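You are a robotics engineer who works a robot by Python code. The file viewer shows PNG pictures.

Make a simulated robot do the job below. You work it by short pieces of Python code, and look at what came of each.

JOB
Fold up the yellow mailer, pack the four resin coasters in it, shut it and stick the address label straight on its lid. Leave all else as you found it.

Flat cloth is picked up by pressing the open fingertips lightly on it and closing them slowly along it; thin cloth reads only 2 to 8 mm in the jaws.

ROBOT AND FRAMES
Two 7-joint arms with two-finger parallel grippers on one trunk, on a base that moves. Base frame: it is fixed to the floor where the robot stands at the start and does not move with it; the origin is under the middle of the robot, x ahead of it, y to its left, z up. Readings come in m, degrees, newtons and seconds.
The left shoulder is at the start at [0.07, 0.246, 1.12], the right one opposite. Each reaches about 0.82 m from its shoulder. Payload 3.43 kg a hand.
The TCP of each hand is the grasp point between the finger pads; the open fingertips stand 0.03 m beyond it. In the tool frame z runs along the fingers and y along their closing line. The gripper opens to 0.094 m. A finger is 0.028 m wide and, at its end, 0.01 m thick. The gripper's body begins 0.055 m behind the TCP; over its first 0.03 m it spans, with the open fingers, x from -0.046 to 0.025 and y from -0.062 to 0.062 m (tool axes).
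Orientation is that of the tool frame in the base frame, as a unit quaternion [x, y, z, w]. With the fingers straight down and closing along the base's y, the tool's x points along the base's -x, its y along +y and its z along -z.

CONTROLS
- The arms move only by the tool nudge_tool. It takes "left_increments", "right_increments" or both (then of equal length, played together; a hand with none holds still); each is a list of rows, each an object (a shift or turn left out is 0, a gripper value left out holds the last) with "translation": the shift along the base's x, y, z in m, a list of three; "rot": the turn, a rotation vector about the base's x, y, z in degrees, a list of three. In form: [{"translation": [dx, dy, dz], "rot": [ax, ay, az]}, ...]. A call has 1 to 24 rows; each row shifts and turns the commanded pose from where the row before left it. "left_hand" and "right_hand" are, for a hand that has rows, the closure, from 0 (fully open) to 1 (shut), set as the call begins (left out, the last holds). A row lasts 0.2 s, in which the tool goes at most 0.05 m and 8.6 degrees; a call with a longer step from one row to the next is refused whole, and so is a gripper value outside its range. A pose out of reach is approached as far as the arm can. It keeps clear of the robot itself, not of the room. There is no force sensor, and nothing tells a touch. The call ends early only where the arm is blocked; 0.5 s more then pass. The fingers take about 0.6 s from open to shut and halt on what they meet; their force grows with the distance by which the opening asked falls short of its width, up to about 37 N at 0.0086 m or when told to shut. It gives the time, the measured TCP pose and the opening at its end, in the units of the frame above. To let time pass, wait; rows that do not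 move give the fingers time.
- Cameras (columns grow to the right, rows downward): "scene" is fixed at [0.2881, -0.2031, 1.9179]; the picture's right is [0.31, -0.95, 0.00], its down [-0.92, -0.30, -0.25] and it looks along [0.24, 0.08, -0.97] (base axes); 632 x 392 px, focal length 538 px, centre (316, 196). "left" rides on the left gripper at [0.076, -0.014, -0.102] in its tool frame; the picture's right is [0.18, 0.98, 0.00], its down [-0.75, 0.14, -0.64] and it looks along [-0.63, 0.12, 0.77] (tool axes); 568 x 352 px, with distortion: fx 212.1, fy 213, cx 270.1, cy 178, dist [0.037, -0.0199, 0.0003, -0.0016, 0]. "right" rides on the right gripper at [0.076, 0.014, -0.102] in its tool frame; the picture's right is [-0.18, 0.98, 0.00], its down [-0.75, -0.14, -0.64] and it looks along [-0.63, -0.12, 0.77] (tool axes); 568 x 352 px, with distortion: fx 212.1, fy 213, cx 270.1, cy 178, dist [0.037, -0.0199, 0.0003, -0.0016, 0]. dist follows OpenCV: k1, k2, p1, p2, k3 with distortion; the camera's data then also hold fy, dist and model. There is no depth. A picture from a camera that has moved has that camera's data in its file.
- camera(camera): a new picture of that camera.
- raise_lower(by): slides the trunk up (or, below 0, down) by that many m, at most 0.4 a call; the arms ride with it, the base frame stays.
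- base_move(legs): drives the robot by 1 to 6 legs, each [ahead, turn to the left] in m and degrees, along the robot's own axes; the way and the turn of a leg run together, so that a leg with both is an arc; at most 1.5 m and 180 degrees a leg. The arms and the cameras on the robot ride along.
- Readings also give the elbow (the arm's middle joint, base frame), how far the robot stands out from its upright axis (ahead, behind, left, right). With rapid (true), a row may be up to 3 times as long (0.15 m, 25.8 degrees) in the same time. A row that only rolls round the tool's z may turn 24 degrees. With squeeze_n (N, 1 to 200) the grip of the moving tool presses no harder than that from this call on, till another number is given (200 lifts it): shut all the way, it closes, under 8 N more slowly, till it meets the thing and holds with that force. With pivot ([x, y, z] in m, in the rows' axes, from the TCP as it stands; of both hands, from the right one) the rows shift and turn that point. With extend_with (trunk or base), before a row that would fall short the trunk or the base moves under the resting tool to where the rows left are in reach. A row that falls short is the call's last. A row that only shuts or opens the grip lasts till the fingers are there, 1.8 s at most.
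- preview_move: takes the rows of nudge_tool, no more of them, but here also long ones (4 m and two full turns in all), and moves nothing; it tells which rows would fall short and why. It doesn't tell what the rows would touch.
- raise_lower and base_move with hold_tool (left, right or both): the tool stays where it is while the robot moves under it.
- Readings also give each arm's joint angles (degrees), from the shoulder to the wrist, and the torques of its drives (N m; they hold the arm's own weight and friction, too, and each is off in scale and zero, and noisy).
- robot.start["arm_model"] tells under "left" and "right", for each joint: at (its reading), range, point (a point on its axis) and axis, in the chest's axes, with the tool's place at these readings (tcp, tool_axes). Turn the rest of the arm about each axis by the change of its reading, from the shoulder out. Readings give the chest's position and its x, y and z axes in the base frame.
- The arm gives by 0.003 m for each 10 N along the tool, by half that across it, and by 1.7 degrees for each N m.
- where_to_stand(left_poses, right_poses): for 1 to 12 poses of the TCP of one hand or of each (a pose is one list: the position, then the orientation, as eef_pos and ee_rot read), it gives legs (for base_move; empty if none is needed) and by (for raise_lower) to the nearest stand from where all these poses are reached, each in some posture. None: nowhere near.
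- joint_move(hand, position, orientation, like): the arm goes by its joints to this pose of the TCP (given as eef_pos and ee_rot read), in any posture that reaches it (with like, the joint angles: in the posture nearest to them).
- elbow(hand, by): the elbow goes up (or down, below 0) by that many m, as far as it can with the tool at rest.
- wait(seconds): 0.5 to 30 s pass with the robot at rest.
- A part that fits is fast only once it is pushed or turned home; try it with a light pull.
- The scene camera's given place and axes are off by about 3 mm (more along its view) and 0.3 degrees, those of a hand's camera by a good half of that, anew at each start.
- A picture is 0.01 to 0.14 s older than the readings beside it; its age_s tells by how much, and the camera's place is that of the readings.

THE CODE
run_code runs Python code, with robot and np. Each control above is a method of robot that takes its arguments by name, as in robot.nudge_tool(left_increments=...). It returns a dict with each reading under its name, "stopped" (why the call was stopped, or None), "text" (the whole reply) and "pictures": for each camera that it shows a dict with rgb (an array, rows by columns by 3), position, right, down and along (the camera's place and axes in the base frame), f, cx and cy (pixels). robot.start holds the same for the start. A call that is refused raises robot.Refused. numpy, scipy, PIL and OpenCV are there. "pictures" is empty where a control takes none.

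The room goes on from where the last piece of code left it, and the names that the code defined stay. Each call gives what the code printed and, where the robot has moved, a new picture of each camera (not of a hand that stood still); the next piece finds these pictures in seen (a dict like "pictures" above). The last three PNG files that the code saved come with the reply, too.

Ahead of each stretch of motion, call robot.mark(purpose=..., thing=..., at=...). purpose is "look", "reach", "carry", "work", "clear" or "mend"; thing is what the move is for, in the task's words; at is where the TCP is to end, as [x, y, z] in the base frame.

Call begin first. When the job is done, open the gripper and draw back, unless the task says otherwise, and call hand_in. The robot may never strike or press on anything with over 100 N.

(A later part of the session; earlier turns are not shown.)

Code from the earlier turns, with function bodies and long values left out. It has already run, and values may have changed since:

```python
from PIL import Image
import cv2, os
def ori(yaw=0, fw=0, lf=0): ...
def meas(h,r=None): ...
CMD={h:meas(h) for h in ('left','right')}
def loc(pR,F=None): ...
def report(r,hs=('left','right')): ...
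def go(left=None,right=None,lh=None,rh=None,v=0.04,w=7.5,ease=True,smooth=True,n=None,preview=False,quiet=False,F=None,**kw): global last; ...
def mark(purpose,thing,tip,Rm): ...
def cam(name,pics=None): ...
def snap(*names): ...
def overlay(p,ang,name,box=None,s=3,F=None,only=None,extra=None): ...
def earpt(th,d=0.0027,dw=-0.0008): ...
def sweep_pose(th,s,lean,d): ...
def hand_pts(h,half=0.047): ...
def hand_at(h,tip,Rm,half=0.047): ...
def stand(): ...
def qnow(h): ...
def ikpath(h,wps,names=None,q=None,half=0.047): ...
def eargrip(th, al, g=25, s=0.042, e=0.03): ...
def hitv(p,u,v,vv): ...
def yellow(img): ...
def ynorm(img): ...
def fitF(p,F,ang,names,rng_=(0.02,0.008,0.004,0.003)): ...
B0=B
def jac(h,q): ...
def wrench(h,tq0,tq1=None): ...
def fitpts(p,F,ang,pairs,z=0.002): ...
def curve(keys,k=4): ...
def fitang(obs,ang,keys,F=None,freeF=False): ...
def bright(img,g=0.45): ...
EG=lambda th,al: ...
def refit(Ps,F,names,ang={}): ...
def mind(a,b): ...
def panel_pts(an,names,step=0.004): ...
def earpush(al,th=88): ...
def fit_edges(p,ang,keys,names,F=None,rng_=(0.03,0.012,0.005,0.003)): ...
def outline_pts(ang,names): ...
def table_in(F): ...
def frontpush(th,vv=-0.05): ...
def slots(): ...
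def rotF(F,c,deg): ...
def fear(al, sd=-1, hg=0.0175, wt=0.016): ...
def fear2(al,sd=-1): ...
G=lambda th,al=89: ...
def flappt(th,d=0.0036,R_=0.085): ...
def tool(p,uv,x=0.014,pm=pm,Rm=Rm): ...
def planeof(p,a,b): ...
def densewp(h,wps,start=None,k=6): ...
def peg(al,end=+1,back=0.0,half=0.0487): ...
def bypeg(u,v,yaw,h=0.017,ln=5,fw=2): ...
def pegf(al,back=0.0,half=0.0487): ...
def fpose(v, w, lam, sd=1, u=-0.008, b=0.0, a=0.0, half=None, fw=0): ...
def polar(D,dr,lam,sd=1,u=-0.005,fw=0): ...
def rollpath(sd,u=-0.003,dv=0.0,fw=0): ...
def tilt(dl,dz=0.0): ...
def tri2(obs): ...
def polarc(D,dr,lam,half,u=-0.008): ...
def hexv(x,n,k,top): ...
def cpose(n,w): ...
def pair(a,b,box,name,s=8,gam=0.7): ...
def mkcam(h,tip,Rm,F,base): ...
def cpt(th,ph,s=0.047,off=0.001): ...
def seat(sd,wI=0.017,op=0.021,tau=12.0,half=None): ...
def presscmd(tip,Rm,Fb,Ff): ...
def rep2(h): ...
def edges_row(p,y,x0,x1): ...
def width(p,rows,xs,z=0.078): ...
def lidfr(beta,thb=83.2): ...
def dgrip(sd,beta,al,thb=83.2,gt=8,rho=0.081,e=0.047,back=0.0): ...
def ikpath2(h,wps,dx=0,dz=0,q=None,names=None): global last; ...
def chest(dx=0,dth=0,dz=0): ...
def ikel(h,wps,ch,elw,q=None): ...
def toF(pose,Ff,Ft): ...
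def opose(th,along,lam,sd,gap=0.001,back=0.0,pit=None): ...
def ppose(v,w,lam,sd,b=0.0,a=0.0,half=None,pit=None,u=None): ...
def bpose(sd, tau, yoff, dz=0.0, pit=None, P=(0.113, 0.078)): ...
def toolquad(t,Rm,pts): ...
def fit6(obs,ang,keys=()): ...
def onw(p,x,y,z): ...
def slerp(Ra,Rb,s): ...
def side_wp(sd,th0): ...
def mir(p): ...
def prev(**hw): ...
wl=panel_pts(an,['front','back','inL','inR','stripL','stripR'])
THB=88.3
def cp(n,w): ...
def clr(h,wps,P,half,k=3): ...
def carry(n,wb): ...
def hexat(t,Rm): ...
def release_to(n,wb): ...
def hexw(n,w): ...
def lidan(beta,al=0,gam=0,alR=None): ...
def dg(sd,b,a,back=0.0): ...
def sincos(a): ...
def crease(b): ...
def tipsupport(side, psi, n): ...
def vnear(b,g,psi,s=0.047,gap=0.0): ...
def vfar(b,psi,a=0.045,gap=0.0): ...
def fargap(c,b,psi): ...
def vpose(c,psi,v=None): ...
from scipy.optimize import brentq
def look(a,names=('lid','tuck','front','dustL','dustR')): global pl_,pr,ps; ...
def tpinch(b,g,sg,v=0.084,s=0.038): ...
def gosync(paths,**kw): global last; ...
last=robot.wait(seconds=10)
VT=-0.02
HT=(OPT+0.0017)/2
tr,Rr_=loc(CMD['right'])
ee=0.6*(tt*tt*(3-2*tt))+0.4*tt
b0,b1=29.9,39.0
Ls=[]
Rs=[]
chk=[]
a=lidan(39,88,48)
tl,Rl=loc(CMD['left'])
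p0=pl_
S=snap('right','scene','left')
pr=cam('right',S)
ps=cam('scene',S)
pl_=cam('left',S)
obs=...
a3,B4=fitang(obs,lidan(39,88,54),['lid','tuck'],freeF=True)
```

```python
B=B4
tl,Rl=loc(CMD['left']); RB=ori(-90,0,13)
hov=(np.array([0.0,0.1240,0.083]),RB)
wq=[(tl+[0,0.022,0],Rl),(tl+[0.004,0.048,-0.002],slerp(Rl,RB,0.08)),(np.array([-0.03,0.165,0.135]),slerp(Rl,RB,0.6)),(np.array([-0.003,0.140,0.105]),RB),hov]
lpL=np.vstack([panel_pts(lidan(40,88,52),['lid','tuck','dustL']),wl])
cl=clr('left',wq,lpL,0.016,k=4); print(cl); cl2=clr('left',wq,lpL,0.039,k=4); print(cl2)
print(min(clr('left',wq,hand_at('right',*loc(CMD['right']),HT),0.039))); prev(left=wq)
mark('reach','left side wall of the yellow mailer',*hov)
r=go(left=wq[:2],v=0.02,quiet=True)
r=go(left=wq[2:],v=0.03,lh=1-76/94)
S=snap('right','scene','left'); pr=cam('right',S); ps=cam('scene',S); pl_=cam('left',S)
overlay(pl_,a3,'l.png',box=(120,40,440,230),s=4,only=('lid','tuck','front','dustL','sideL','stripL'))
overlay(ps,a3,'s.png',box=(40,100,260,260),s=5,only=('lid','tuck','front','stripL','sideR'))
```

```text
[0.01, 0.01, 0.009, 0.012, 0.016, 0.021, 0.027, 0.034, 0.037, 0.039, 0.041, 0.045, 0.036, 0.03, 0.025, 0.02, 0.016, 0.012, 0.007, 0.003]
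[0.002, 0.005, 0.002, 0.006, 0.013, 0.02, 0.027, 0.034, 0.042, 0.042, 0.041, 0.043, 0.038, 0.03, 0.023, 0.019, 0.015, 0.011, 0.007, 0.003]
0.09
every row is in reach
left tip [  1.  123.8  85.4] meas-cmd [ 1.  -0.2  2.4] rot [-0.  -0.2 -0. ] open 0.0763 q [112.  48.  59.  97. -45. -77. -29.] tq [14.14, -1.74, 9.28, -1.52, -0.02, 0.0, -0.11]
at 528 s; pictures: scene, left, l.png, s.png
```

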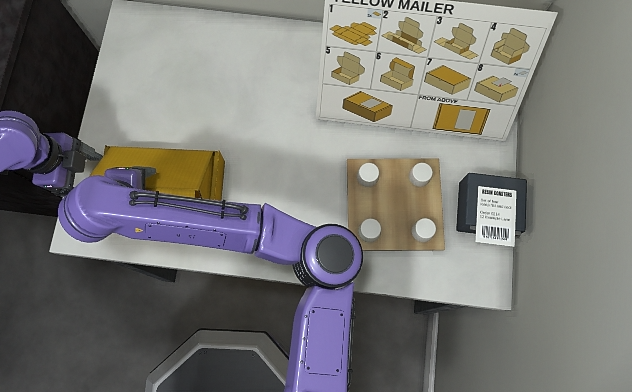

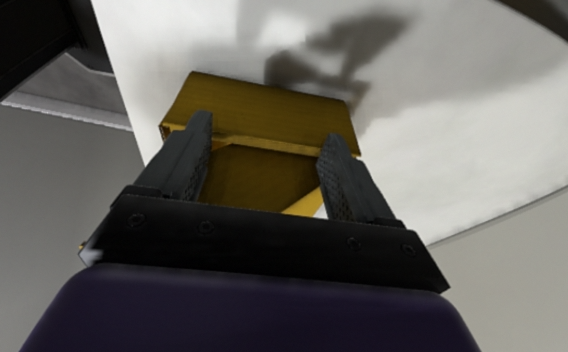

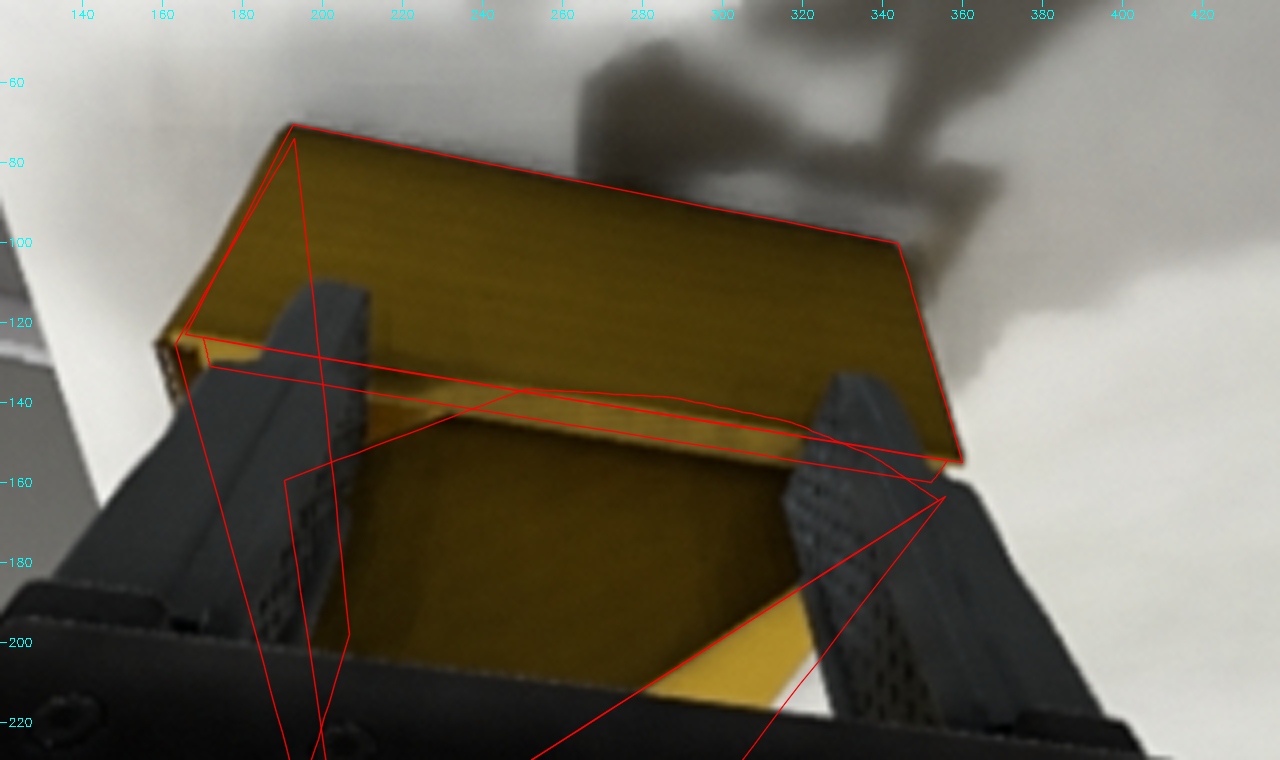

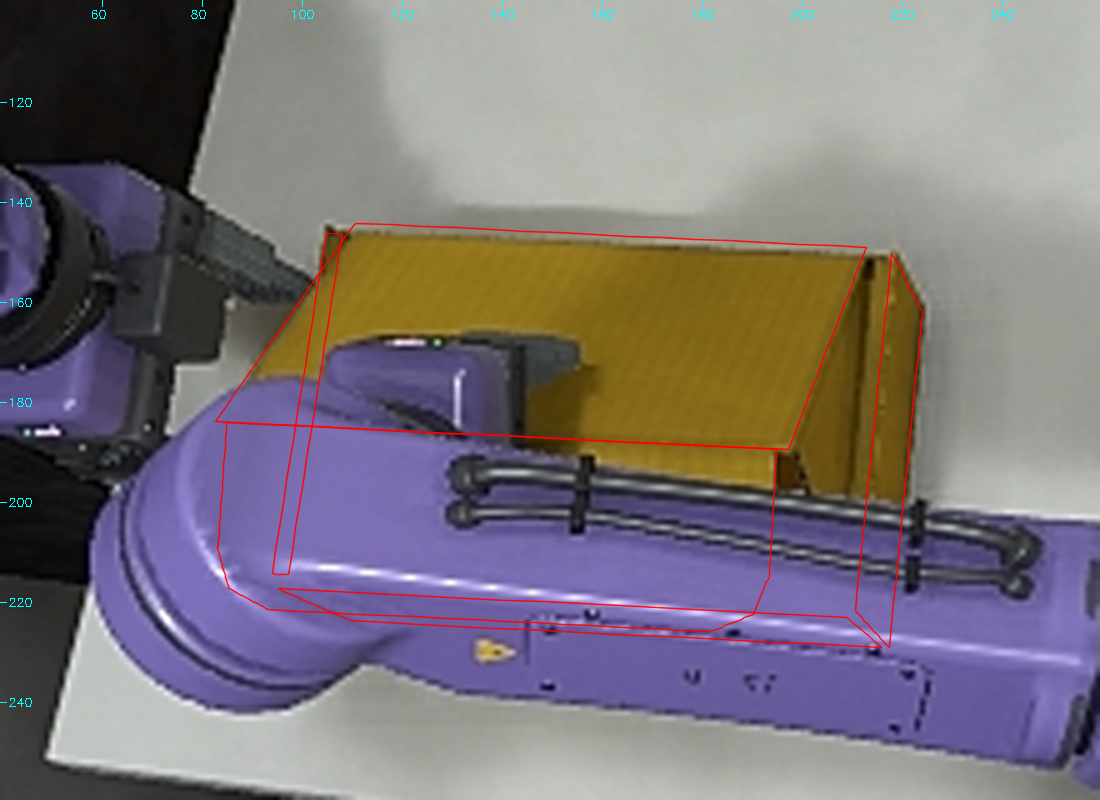

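```python
brace=(np.array([0.0,0.1235,0.0765]),RB)
mark('work','left side wall of the yellow mailer',*brace)
r=go(left=[presscmd(*brace,0,25)],n=5); rep2('left')
HU=0.0755; LL=0.1455; VT=-0.02
print(crease(40.3))
fold=[]
for b,g,p in [(40.3,53,22),(40,70,22),(39,88,21),(37,102,20),(34,112,None),(29,113,None),(24,113,None)]:
    if p is None: p=brentq(lambda p:fargap(vnear(b,g,p,s=0.046),b,p)[0]-(0.001 if b>30 else 0.0),-20,60)
    c=vnear(b,g,p,s=0.046); fold.append((b,g,p,c)); si,co=sincos(b-g)
    print(b,g,round(p,1),(c*1000).round(1),'far gap,a',(np.array(fargap(c,b,p))*1000).round(1),'tuck tip',((crease(b)+0.067*np.array([-co,si]))*1000).round(1),'low',((c+tipsupport(-1,p,np.array([0,1.])))*1000).round(1))
print(loc(CMD['right'])[0])
```

```text
left tip [ -0.9 122.2  74.4] meas-cmd [-0.9 -0.5  5.2] rot [-0.2 -0.1 -0. ] open 0.0763 q [111.  48.  58.  97. -46. -76. -30.] tq [10.98, -3.47, 7.14, -1.55, -0.13, 0.35, -0.09]
force [-6. -6. 18.] moment [-0.12 -0.09 -0.02] block edge [ -1.2  98.  172.5]
[-0.0355  0.1701]
40.3 53 22 [-44.8 175.3] far gap,a [25.6  3.6] tuck tip [-100.8  155.4] low [-81.4 160.9]
40 70 22 [-45.6 159.8] far gap,a [14.  13.2] tuck tip [-94. 136.] low [-82.2 145.3]
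39 88 21 [-38. 145.] far gap,a [ 9.4 29.2] tuck tip [-81.5 117. ] low [-74.7 131.2]
37 102 20 [-30.6 132.9] far gap,a [ 7.9 43.4] tuck tip [-69.  102.8] low [-67.5 119.7]
34 112 10.9 [-24.1 117.7] far gap,a [ 1.  62.2] tuck tip [-59.1  91.8] low [-62.  110.5]
29 113 14.4 [-26.4 107.9] far gap,a [-0.  64.1] tuck tip [-58.8  79.9] low [-64.   98.4]
24 113 19.4 [-28.8  98.9] far gap,a [ 0.  64.1] tuck tip [-58.6  68.2] low [-65.8  86.1]
[-0.0442 -0.022   0.1873]
at 530 s; pictures: scene, left
```

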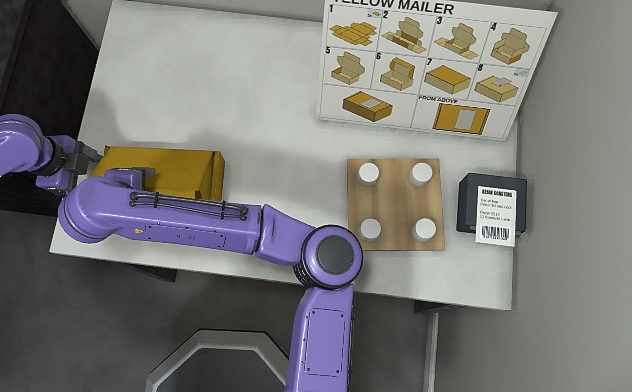

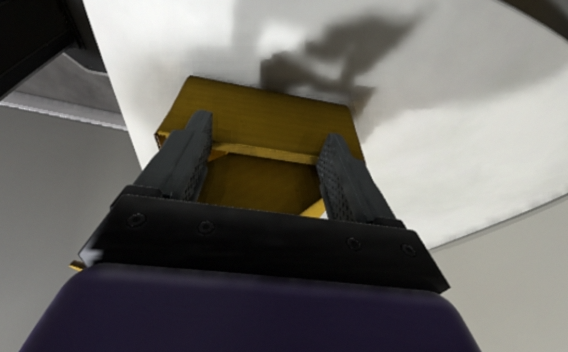

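```python
cl_=presscmd(*brace,0,39)
f0=[(40.3,53,22),(40,70,21.5),(39,88,19),(37,102,15)]
for b,g,p in f0: print((np.array(fargap(vnear(b,g,p,s=0.046),b,p))*1000).round(1))
wq=[vpose(vnear(b,g,p,s=0.046),p) for b,g,p in f0]
mark('work','tuck flap of the lid',*wq[2])
r=go(left=[cl_],right=[vpose(vnear(40.3,53,22,s=0.046,gap=0.002),22)],n=3); rep2('left')
r=go(right=wq[:3],v=0.008,w=3.0)
S=snap('right','scene','left'); pr=cam('right',S); ps=cam('scene',S); pl_=cam('left',S)
a=lidan(39,88,88)
overlay(pl_,a,'l.png',box=(60,40,440,290),s=3,only=('lid','tuck','front','dustL','sideL','stripL'))
overlay(pr,a,'r.png',box=(100,0,420,230),s=3,only=('lid','tuck','front'))
overlay(ps,a,'s.png',box=(40,100,260,260),s=5,only=('lid','tuck','front','stripL','sideR'))
```

```text
[25.6  3.6]
[13.7 13.7]
[ 8.2 31.2]
[ 4.5 48.2]
left tip [ -0.9 120.8  73.5] meas-cmd [-0.9 -1.4  8.4] rot [-0.5 -0.1  0.2] open 0.0763 q [110.  48.  58.  96. -46. -75. -30.] tq [8.37, -3.18, 4.46, -0.57, -0.58, 0.07, -0.06]
right tip [-48.7 -20.1 179.5] meas-cmd [-3.4 -0.1  2.2] rot [-0.2  0.1 -0.1] open 0.0614 q [ 85.  11. 104. 100.  20. 128. 127.] tq [14.22, -0.83, 9.21, 0.27, -0.34, -0.29, 0.02]
force [ -6. -14.  30.] moment [-0.31 -0.05  0.12] block edge [ -1.   97.1 171.8]
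right tip [-37.  -22.1 145.3] meas-cmd [ 0.6 -2.1  1.4] rot [-0.2 -0.   0. ] open 0.0619 q [ 81.  10. 103.  96.  20. 125. 127.] tq [14.18, -0.82, 8.41, 0.19, -0.8, -0.68, 0.02]
at 533 s; pictures: scene, right, l.png, r.png, s.png
```

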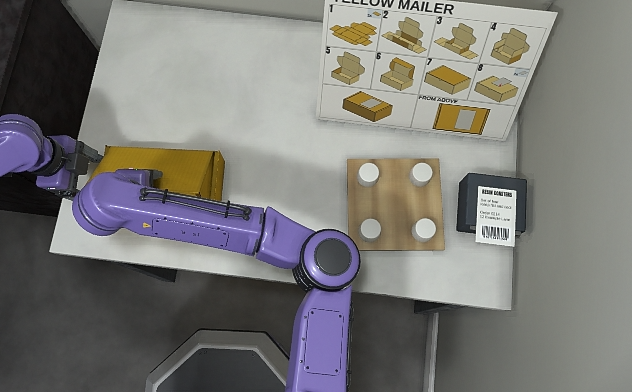

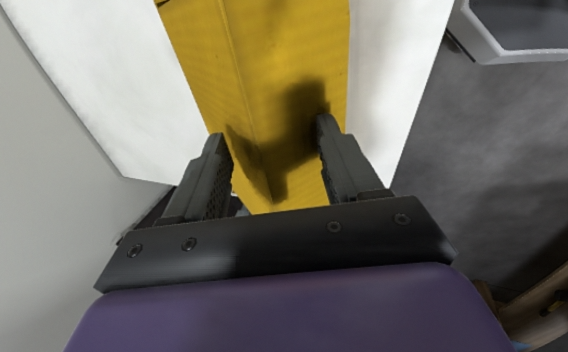

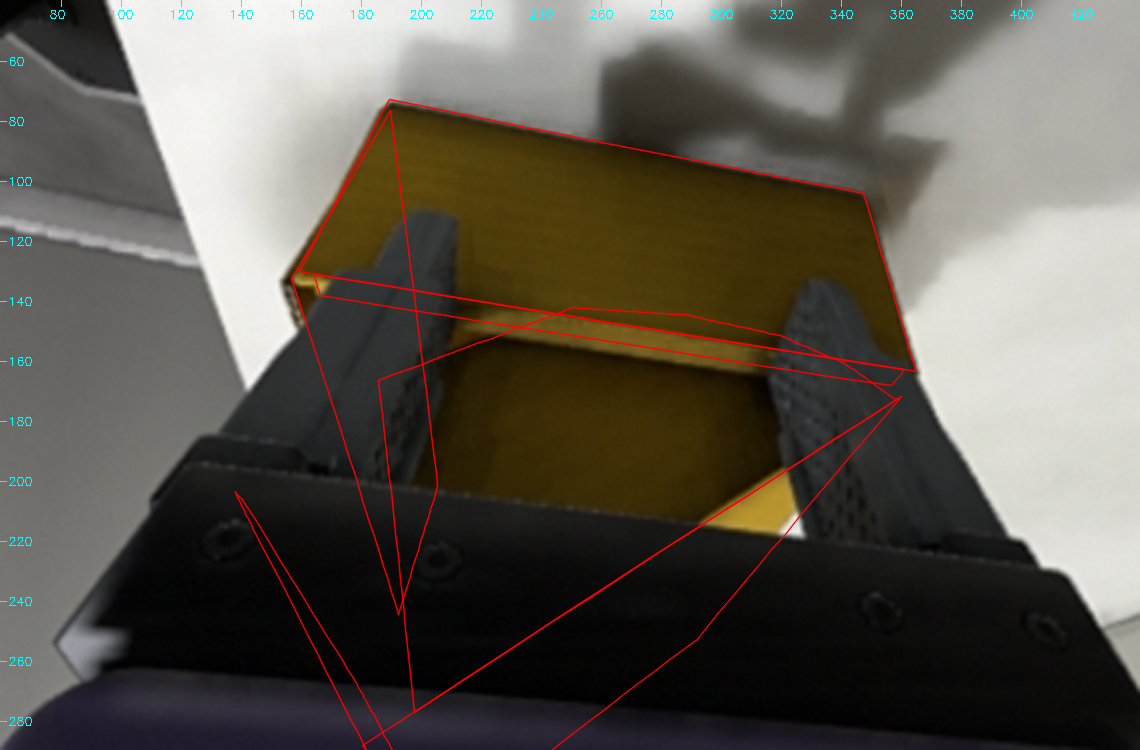

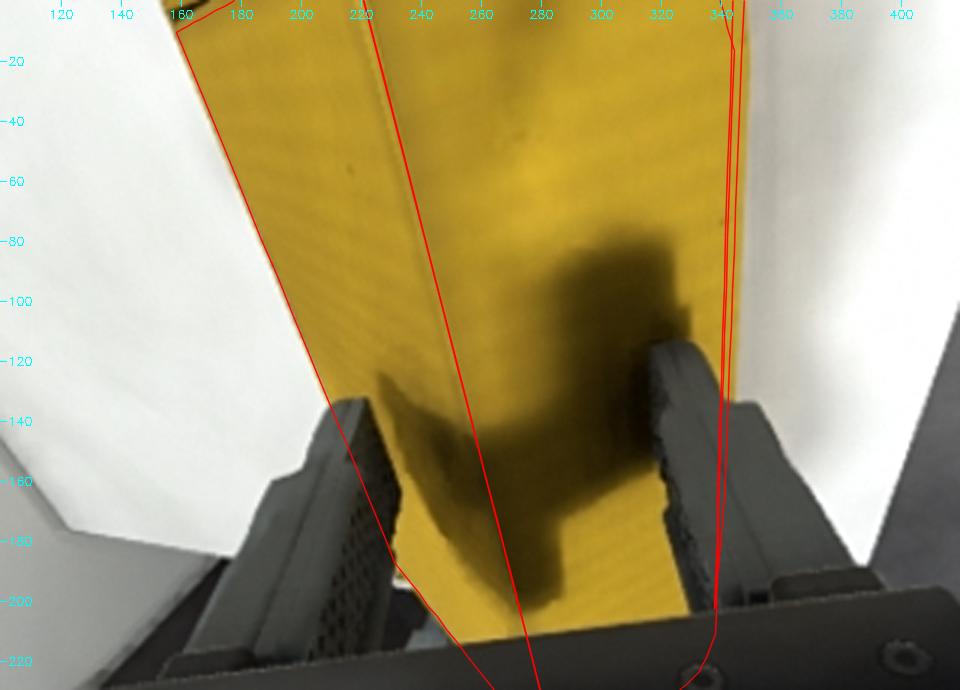

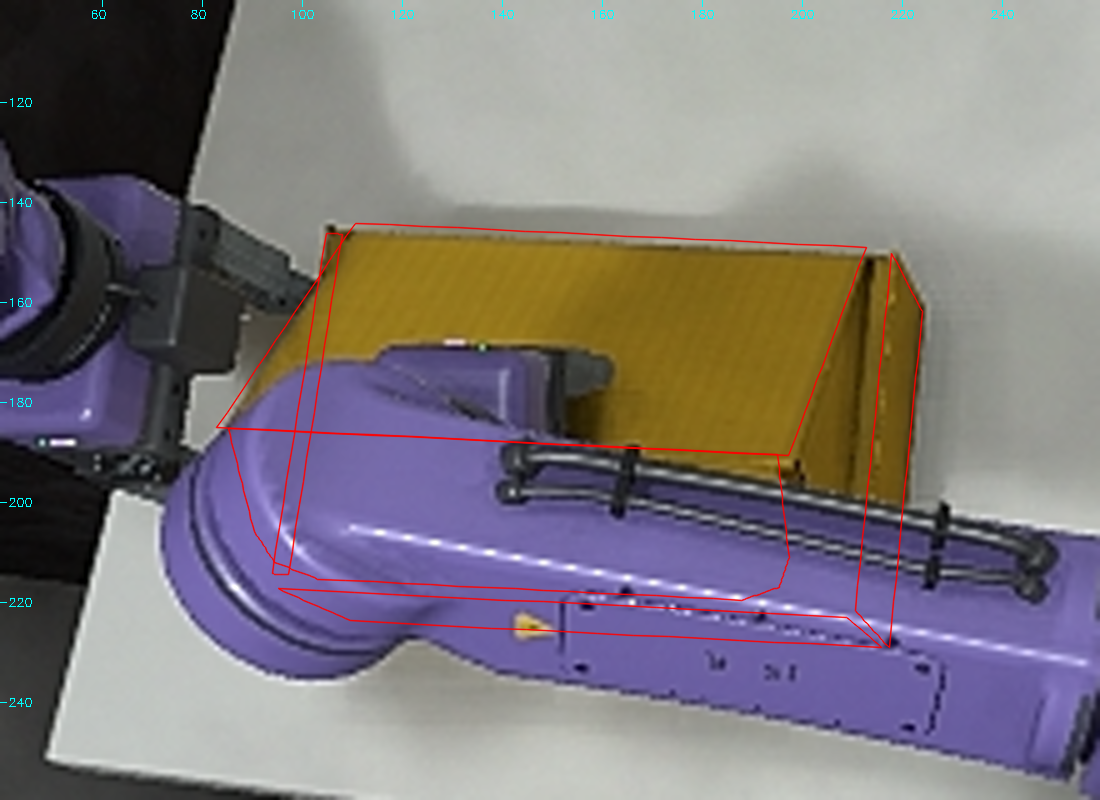

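```python
f1=[(37,102,15),(34,112,12.5),(31.5,114,13)]
for b,g,p in f1: print((np.array(fargap(vnear(b,g,p,s=0.046),b,p))*1000).round(1))
wq=[vpose(vnear(b,g,p,s=0.046),p) for b,g,p in f1]
mark('work','tuck flap of the lid',*wq[-1])
r=go(right=wq,v=0.006,w=2.5)
S=snap('right','scene','left'); pr=cam('right',S); ps=cam('scene',S); pl_=cam('left',S)
a=lidan(31.5,88,114)
overlay(pl_,a,'l.png',box=(60,40,440,290),s=3,only=('lid','tuck','front'))
overlay(pr,a,'r.png',box=(100,0,420,230),s=4,only=('lid','tuck','front'))
overlay(pr,a,'r2.png',box=(240,0,400,230),s=4,only=('none',))
```

```text
[ 4.5 48.2]
[ 2.3 60.8]
[ 1.2 64. ]
right tip [-24.4 -19.9 116. ] meas-cmd [-0.2  0.1  3.2] rot [-0.  -0.   0.3] open 0.0622 q [ 78.   9. 104.  89.  23. 122. 123.] tq [13.83, -1.04, 7.46, 0.93, -0.49, -0.48, 0.05]
at 535 s; pictures: scene, right, l.png, r.png, r2.png
```

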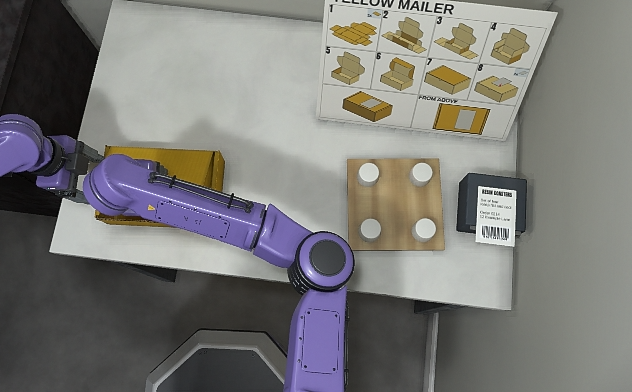

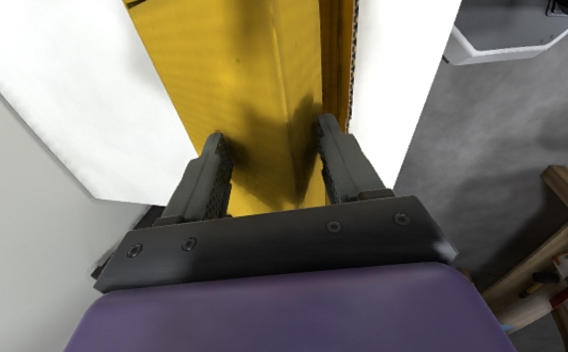

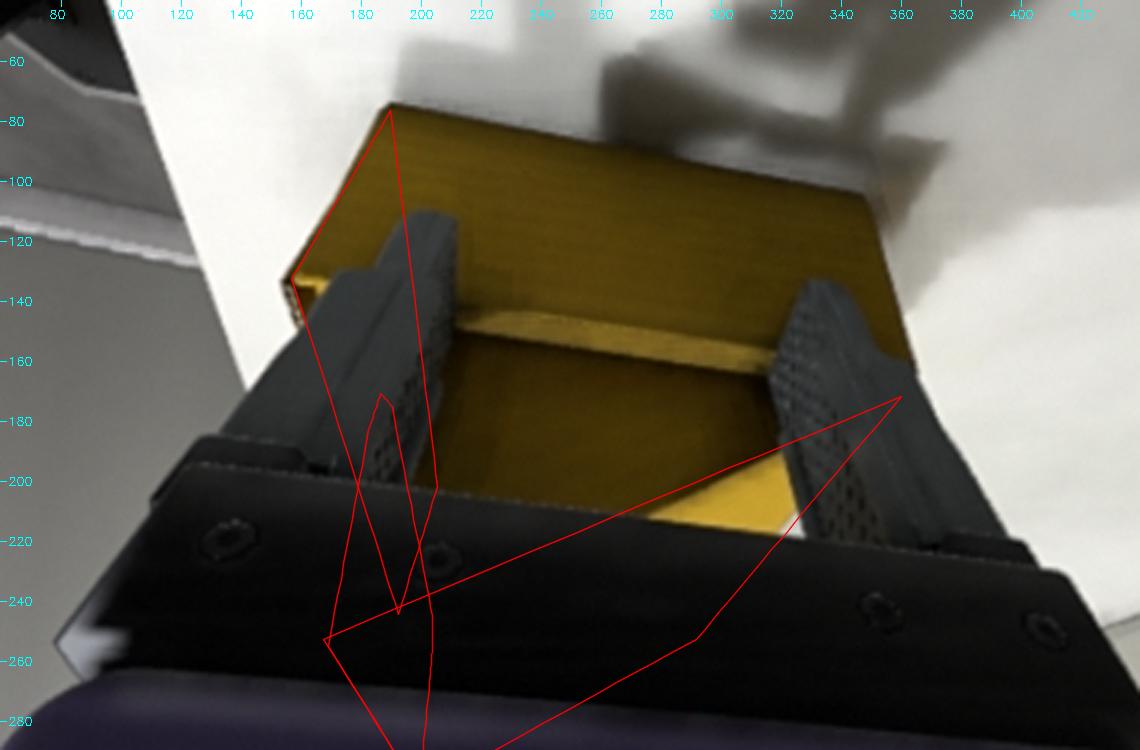

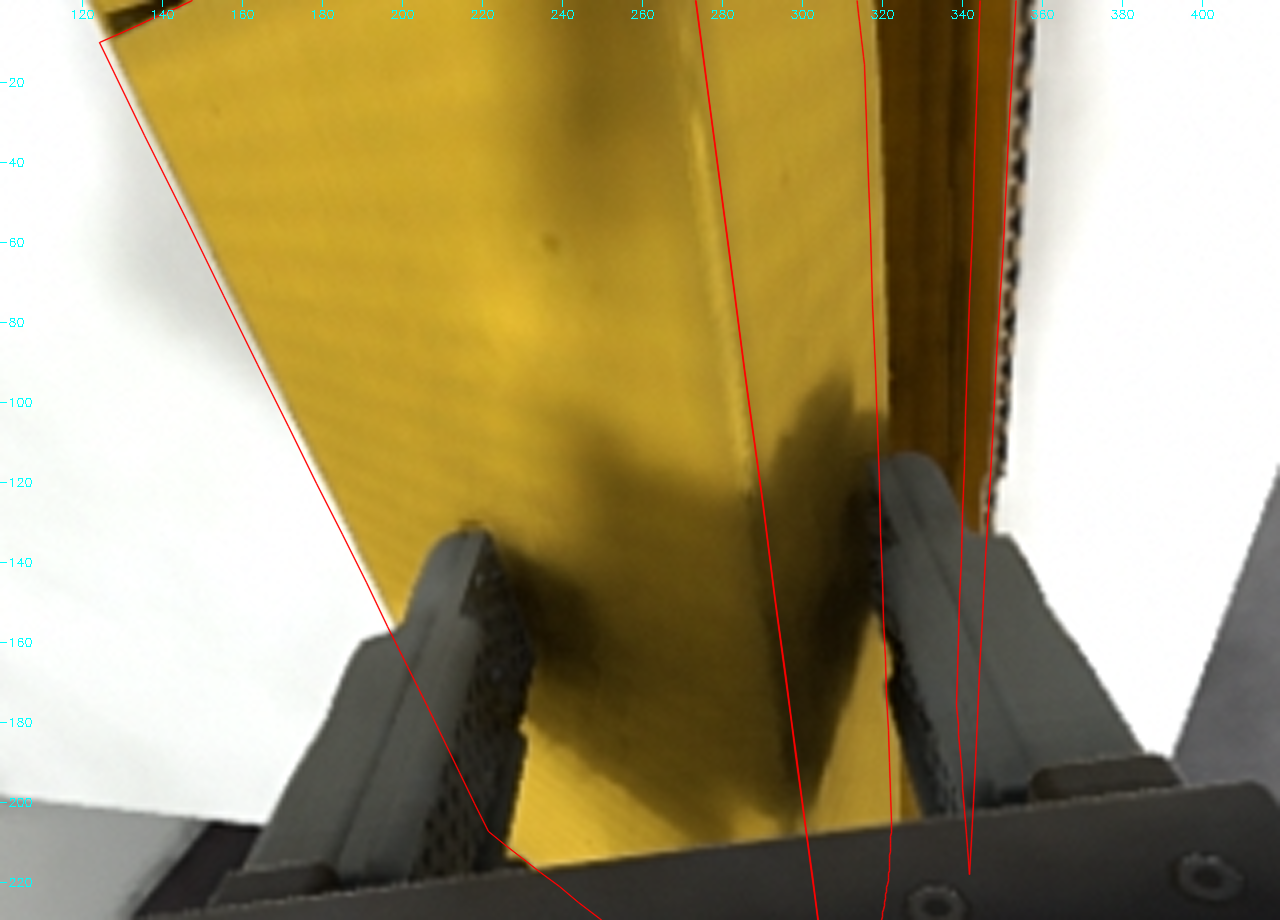

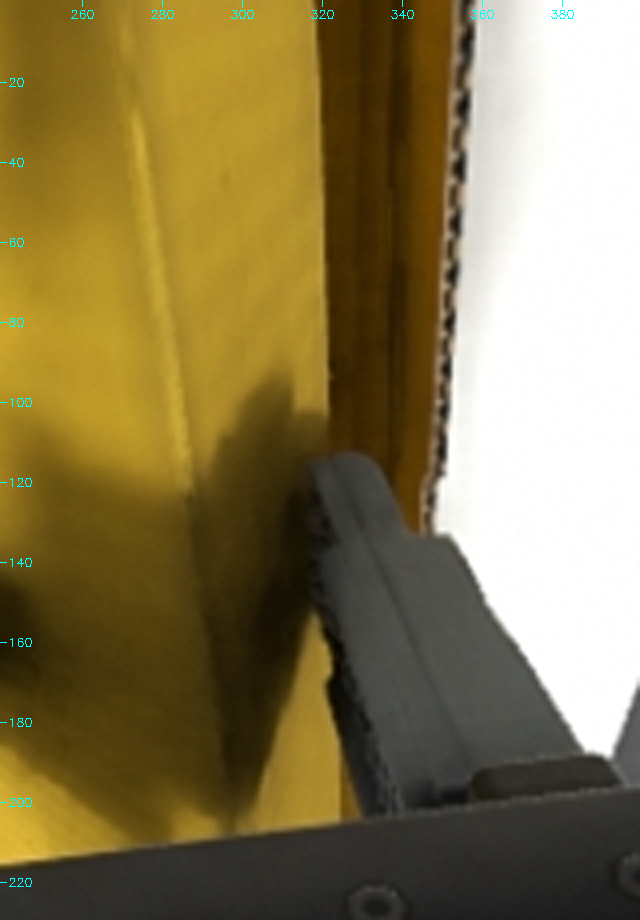

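```python
st=[(28,15.4,0.064),(24,19.4,0.064),(20,19,0.060),(16,14,0.055),(12,8,0.053),(7,1,0.052)]
for b,psi,a_ in st:
    c=vfar(b,psi,a=a_); print(b,psi,(c*1000).round(1),'near inner',((c+tipsupport(-1,psi,np.array([-1.,0.1])))*1000).round(1),'low',((c+tipsupport(-1,psi,np.array([0,1.])))*1000).round(1),'C',(crease(b)*1000).round(1))
wq=[vpose(vfar(b,psi,a=a_),psi) for b,psi,a_ in st]
mark('work','lid of the yellow mailer',*wq[-1])
r=go(right=wq,v=0.006,w=2.5); rep2('right')
S=snap('right','scene','left'); pr=cam('right',S); ps=cam('scene',S); pl_=cam('left',S)
a=lidan(7,88,88)
overlay(pl_,a,'l.png',box=(60,40,440,290),s=3,only=('none',))
overlay(pr,a,'r.png',box=(60,0,420,230),s=3,only=('lid','front'))
overlay(ps,a,'s.png',box=(40,100,260,260),s=5,only=('lid','front','stripL','sideR'))
```

```text
28 15.4 [-27.  106.2] near inner [-58.1  98.6] low [-64.6  96. ] C [-53.  144.3]
24 19.4 [-28.9  98.9] near inner [-59.4  89.1] low [-65.9  86.1] C [-57.4 135.2]
20 19 [-35.   95.3] near inner [-65.6  85.7] low [-72.1  82.8] C [-61.2 125.8]
16 14 [-42.8  93.8] near inner [-74.   87.1] low [-80.5  84.5] C [-64.4 116.1]
12 8 [-47.3  91.6] near inner [-79.   88.2] low [-85.3  86.2] C [-66.8 106.3]
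7 1 [-50.3  87.8] near inner [-82.2  88.6] low [-88.2  87.1] C [-68.9  93.7]
right tip [-50.6 -20.7  91.5] meas-cmd [-0.2 -0.7  3.7] rot [ 0.1 -0.2  0.1] open 0.0614 q [ 76.   8. 105.  84.  29. 125. 120.] tq [14.27, -2.09, 7.5, 2.21, 0.39, 0.32, 0.04]
force [-2. -5. 12.] moment [ 0.05 -0.14  0.05] block edge [-52.6  25.2 181.6]
at 538 s; pictures: scene, right, l.png, r.png, s.png
```

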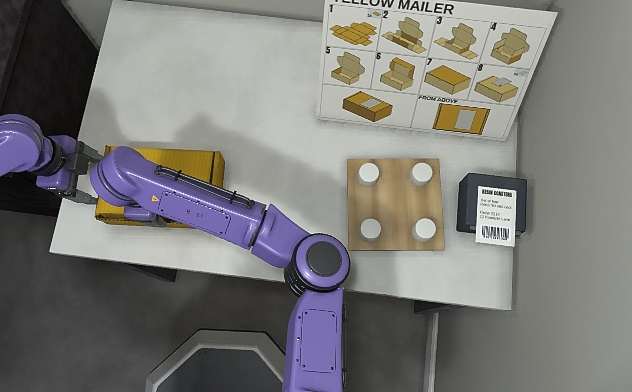

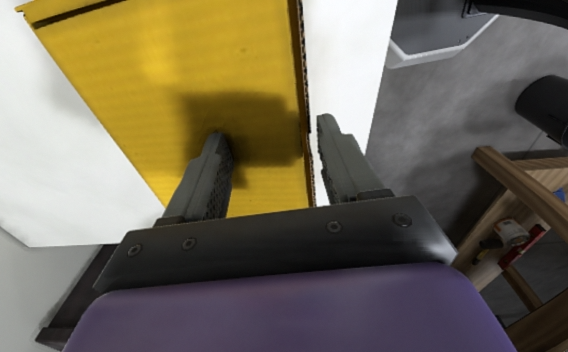

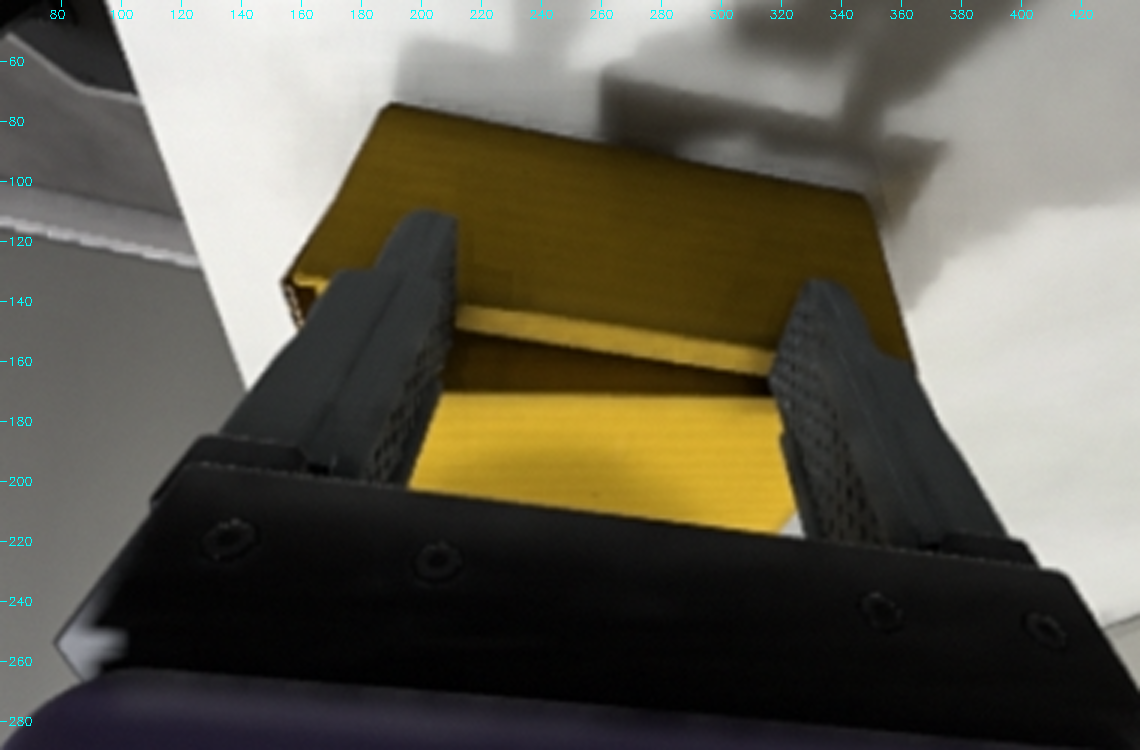

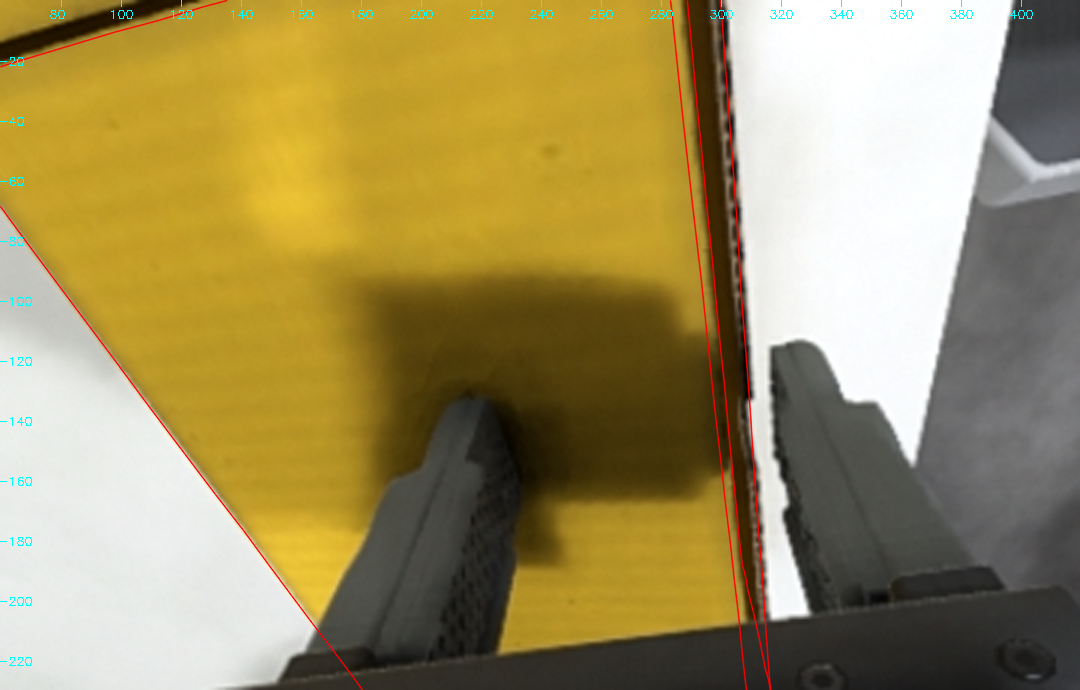

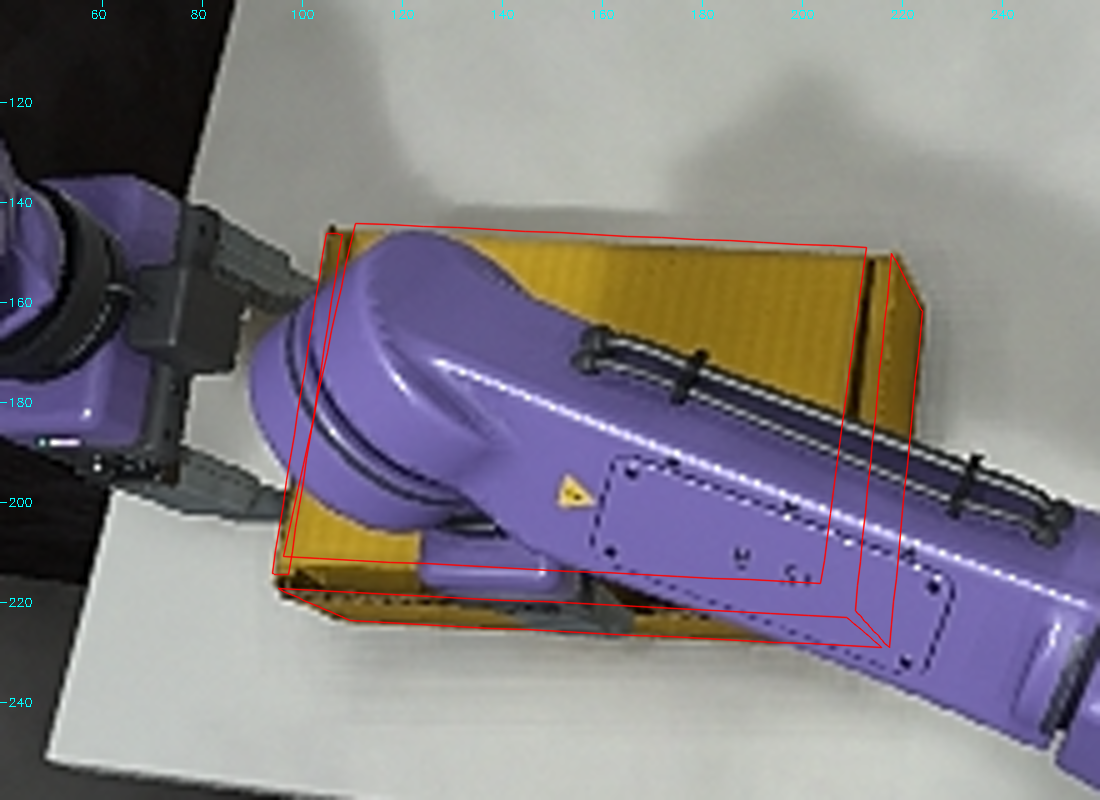

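```python
import inspect
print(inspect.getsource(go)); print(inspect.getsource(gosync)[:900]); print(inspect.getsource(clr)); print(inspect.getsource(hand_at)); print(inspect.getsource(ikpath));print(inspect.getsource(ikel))
print(B.c,B.deg,B0.c,B0.deg)
S=snap('scene','left','right')
report(last); rep2('left'); rep2('right')
Image.fromarray(cv2.resize(S['scene']['rgb'],None,fx=2,fy=2,interpolation=cv2.INTER_CUBIC)).save('a.png')
Image.fromarray(cv2.resize(S['left']['rgb'],None,fx=2,fy=2,interpolation=cv2.INTER_CUBIC)).save('b.png')
Image.fromarray(cv2.resize(S['right']['rgb'],None,fx=2,fy=2,interpolation=cv2.INTER_CUBIC)).save('c.png')
```

```text
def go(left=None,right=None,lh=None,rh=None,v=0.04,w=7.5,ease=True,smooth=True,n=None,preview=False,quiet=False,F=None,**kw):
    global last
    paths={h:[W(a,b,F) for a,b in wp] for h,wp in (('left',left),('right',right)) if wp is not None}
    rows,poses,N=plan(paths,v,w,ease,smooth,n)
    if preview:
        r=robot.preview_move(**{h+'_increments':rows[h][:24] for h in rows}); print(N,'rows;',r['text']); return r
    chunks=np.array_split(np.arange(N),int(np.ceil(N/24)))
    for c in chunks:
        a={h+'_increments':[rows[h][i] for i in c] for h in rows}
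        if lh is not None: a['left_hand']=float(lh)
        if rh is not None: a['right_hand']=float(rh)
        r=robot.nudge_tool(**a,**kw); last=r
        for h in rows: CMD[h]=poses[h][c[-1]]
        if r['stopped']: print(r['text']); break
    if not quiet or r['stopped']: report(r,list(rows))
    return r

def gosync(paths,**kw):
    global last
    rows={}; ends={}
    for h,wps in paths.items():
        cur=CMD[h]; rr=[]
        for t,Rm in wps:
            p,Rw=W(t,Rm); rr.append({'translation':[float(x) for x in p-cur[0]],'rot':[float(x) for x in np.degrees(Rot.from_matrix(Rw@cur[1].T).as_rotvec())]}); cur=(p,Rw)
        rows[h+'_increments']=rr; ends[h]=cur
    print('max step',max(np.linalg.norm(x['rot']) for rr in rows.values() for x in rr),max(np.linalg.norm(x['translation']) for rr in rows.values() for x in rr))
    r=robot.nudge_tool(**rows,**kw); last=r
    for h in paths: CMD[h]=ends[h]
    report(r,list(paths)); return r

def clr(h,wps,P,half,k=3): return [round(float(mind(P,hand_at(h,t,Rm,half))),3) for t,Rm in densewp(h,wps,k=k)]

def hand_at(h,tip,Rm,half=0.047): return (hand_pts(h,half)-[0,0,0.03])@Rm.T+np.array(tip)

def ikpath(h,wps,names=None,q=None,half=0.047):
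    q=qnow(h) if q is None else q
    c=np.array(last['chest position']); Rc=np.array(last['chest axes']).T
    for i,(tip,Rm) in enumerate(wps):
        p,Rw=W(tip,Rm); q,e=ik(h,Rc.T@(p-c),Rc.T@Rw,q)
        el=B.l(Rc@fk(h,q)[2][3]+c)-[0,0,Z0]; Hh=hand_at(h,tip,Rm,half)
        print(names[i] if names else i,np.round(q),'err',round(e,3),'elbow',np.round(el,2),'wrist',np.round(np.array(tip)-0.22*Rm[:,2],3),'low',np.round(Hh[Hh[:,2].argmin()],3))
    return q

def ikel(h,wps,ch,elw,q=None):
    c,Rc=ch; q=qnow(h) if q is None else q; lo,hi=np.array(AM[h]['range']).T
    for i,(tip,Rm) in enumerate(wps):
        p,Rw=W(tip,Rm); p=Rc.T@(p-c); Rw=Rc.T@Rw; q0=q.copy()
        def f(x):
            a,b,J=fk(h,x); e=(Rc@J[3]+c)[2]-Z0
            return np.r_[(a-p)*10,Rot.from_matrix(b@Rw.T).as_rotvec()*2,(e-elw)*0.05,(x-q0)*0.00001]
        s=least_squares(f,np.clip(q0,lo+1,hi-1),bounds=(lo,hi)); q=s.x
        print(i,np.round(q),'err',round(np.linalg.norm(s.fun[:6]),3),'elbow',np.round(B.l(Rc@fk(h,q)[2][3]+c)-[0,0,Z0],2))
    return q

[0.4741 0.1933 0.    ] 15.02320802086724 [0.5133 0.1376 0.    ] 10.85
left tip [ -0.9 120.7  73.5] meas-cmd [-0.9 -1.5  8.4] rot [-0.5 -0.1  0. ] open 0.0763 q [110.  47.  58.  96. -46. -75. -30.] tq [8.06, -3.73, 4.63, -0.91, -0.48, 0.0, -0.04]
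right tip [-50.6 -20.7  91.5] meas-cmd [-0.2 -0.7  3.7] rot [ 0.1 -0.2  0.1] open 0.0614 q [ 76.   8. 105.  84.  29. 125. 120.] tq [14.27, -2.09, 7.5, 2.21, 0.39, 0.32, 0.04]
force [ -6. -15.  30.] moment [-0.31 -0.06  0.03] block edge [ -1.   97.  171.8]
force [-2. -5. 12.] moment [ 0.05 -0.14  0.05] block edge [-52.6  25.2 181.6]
at 538 s; pictures: a.png, b.png, c.png
```

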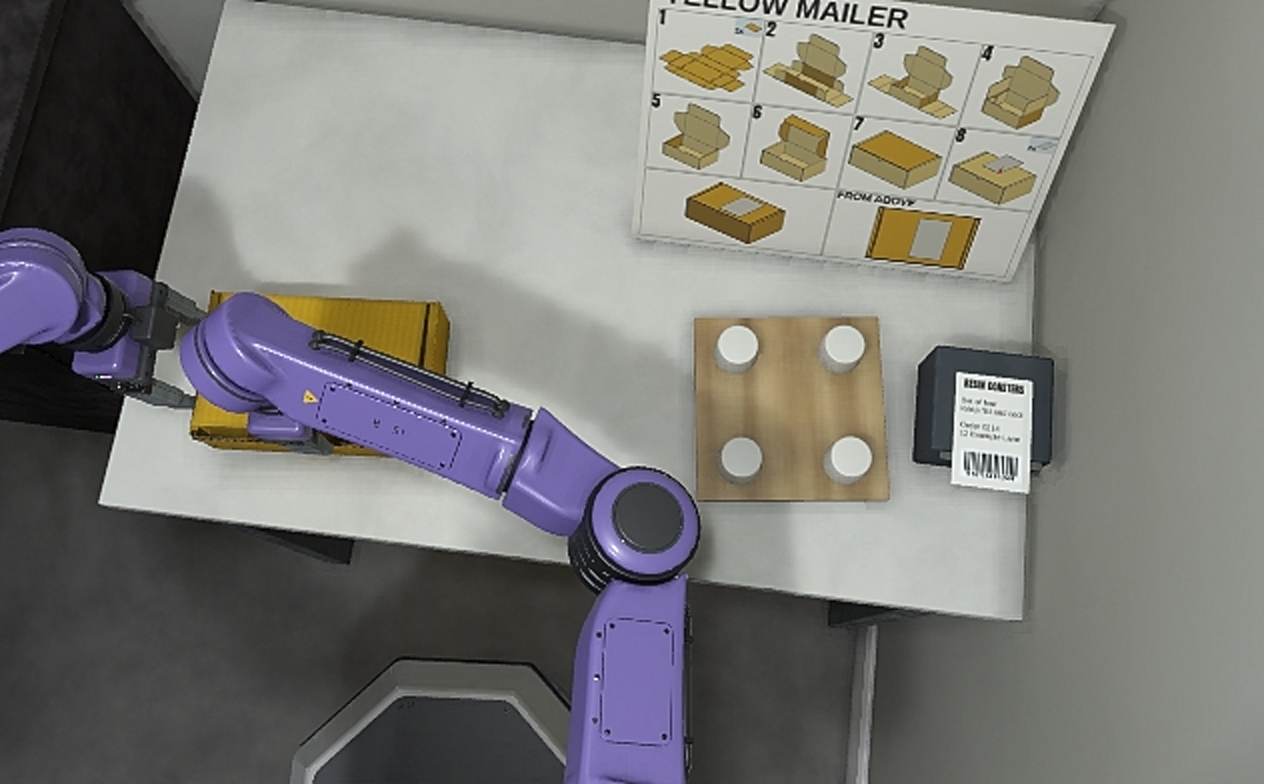

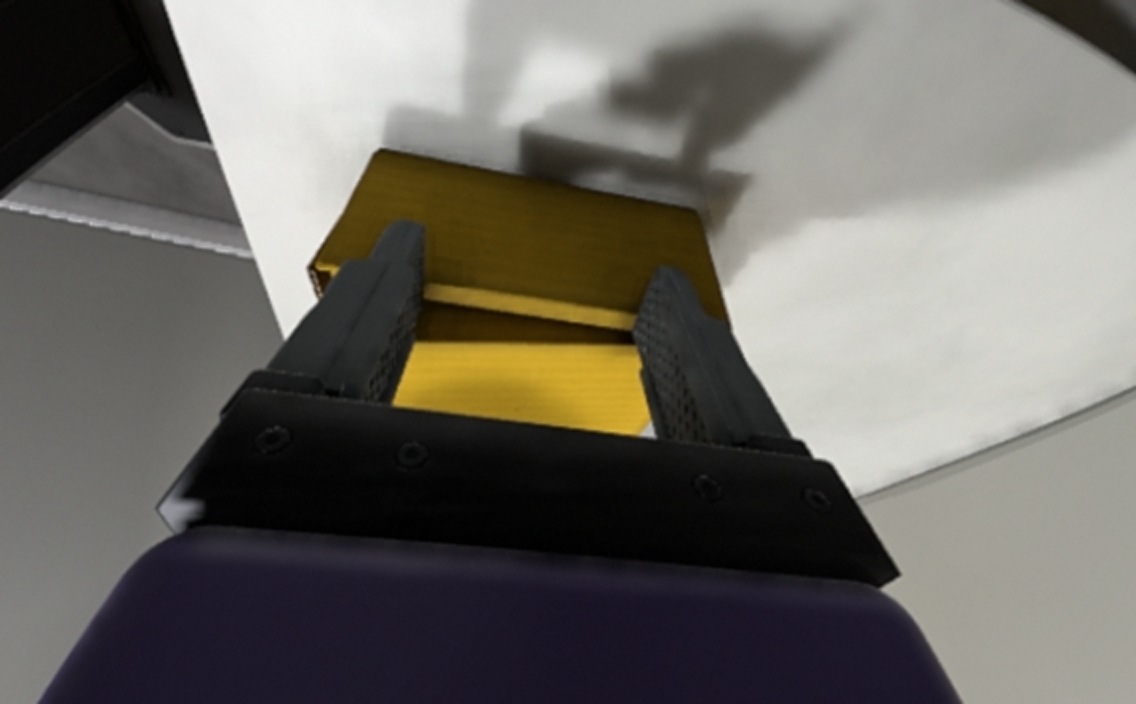

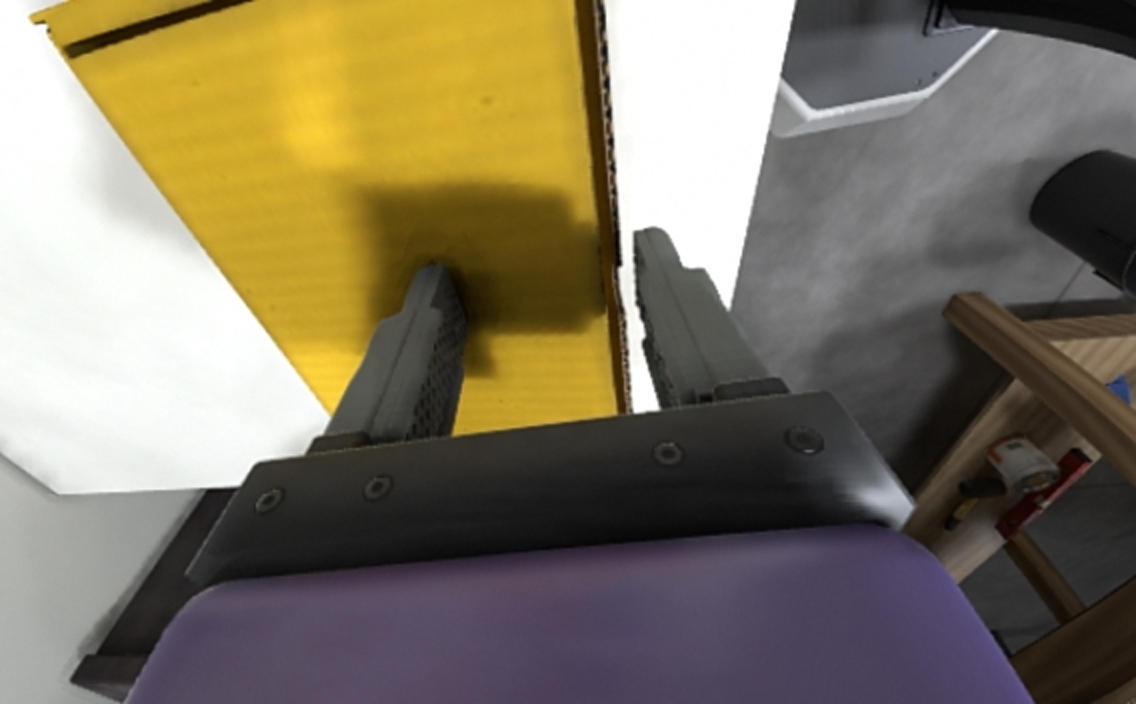

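```python
wps=[vpose(vfar(b,psi,a=0.052),psi) for b,psi in ((3,-3),(0,-5))]
print([w[0].round(4) for w in wps])
mark('work','lid of the yellow mailer',*wps[-1])
go(right=wps,n=8)
rep2('right'); rep2('left')
S=snap('scene','left','right')
overlay(cam('left',S),lidan(0,90,90),'b.png',box=(130,50,400,230),s=4,only=['lid'])
overlay(cam('right',S),lidan(0,90,90),'c.png',box=(0,0,400,240),s=3,only=['lid'])
```

```text
[array([-0.0511, -0.02  ,  0.0836]), array([-0.0561, -0.02  ,  0.0803])]
right tip [-55.4 -20.1  83.9] meas-cmd [ 0.6 -0.1  3.6] rot [-0.1 -0.3  0.2] open 0.0618 q [ 75.   6. 105.  80.  33. 127. 116.] tq [13.29, -1.96, 7.37, 2.94, 0.71, 0.68, 0.07]
force [ 2. -0. 12.] moment [-0.07 -0.19  0.11] block edge [-48.2  26.1 173.5]
force [ -5. -15.  30.] moment [-0.31 -0.06  0.03] block edge [ -0.9  97.  171.8]
at 540 s; pictures: scene, right, b.png, c.png
```

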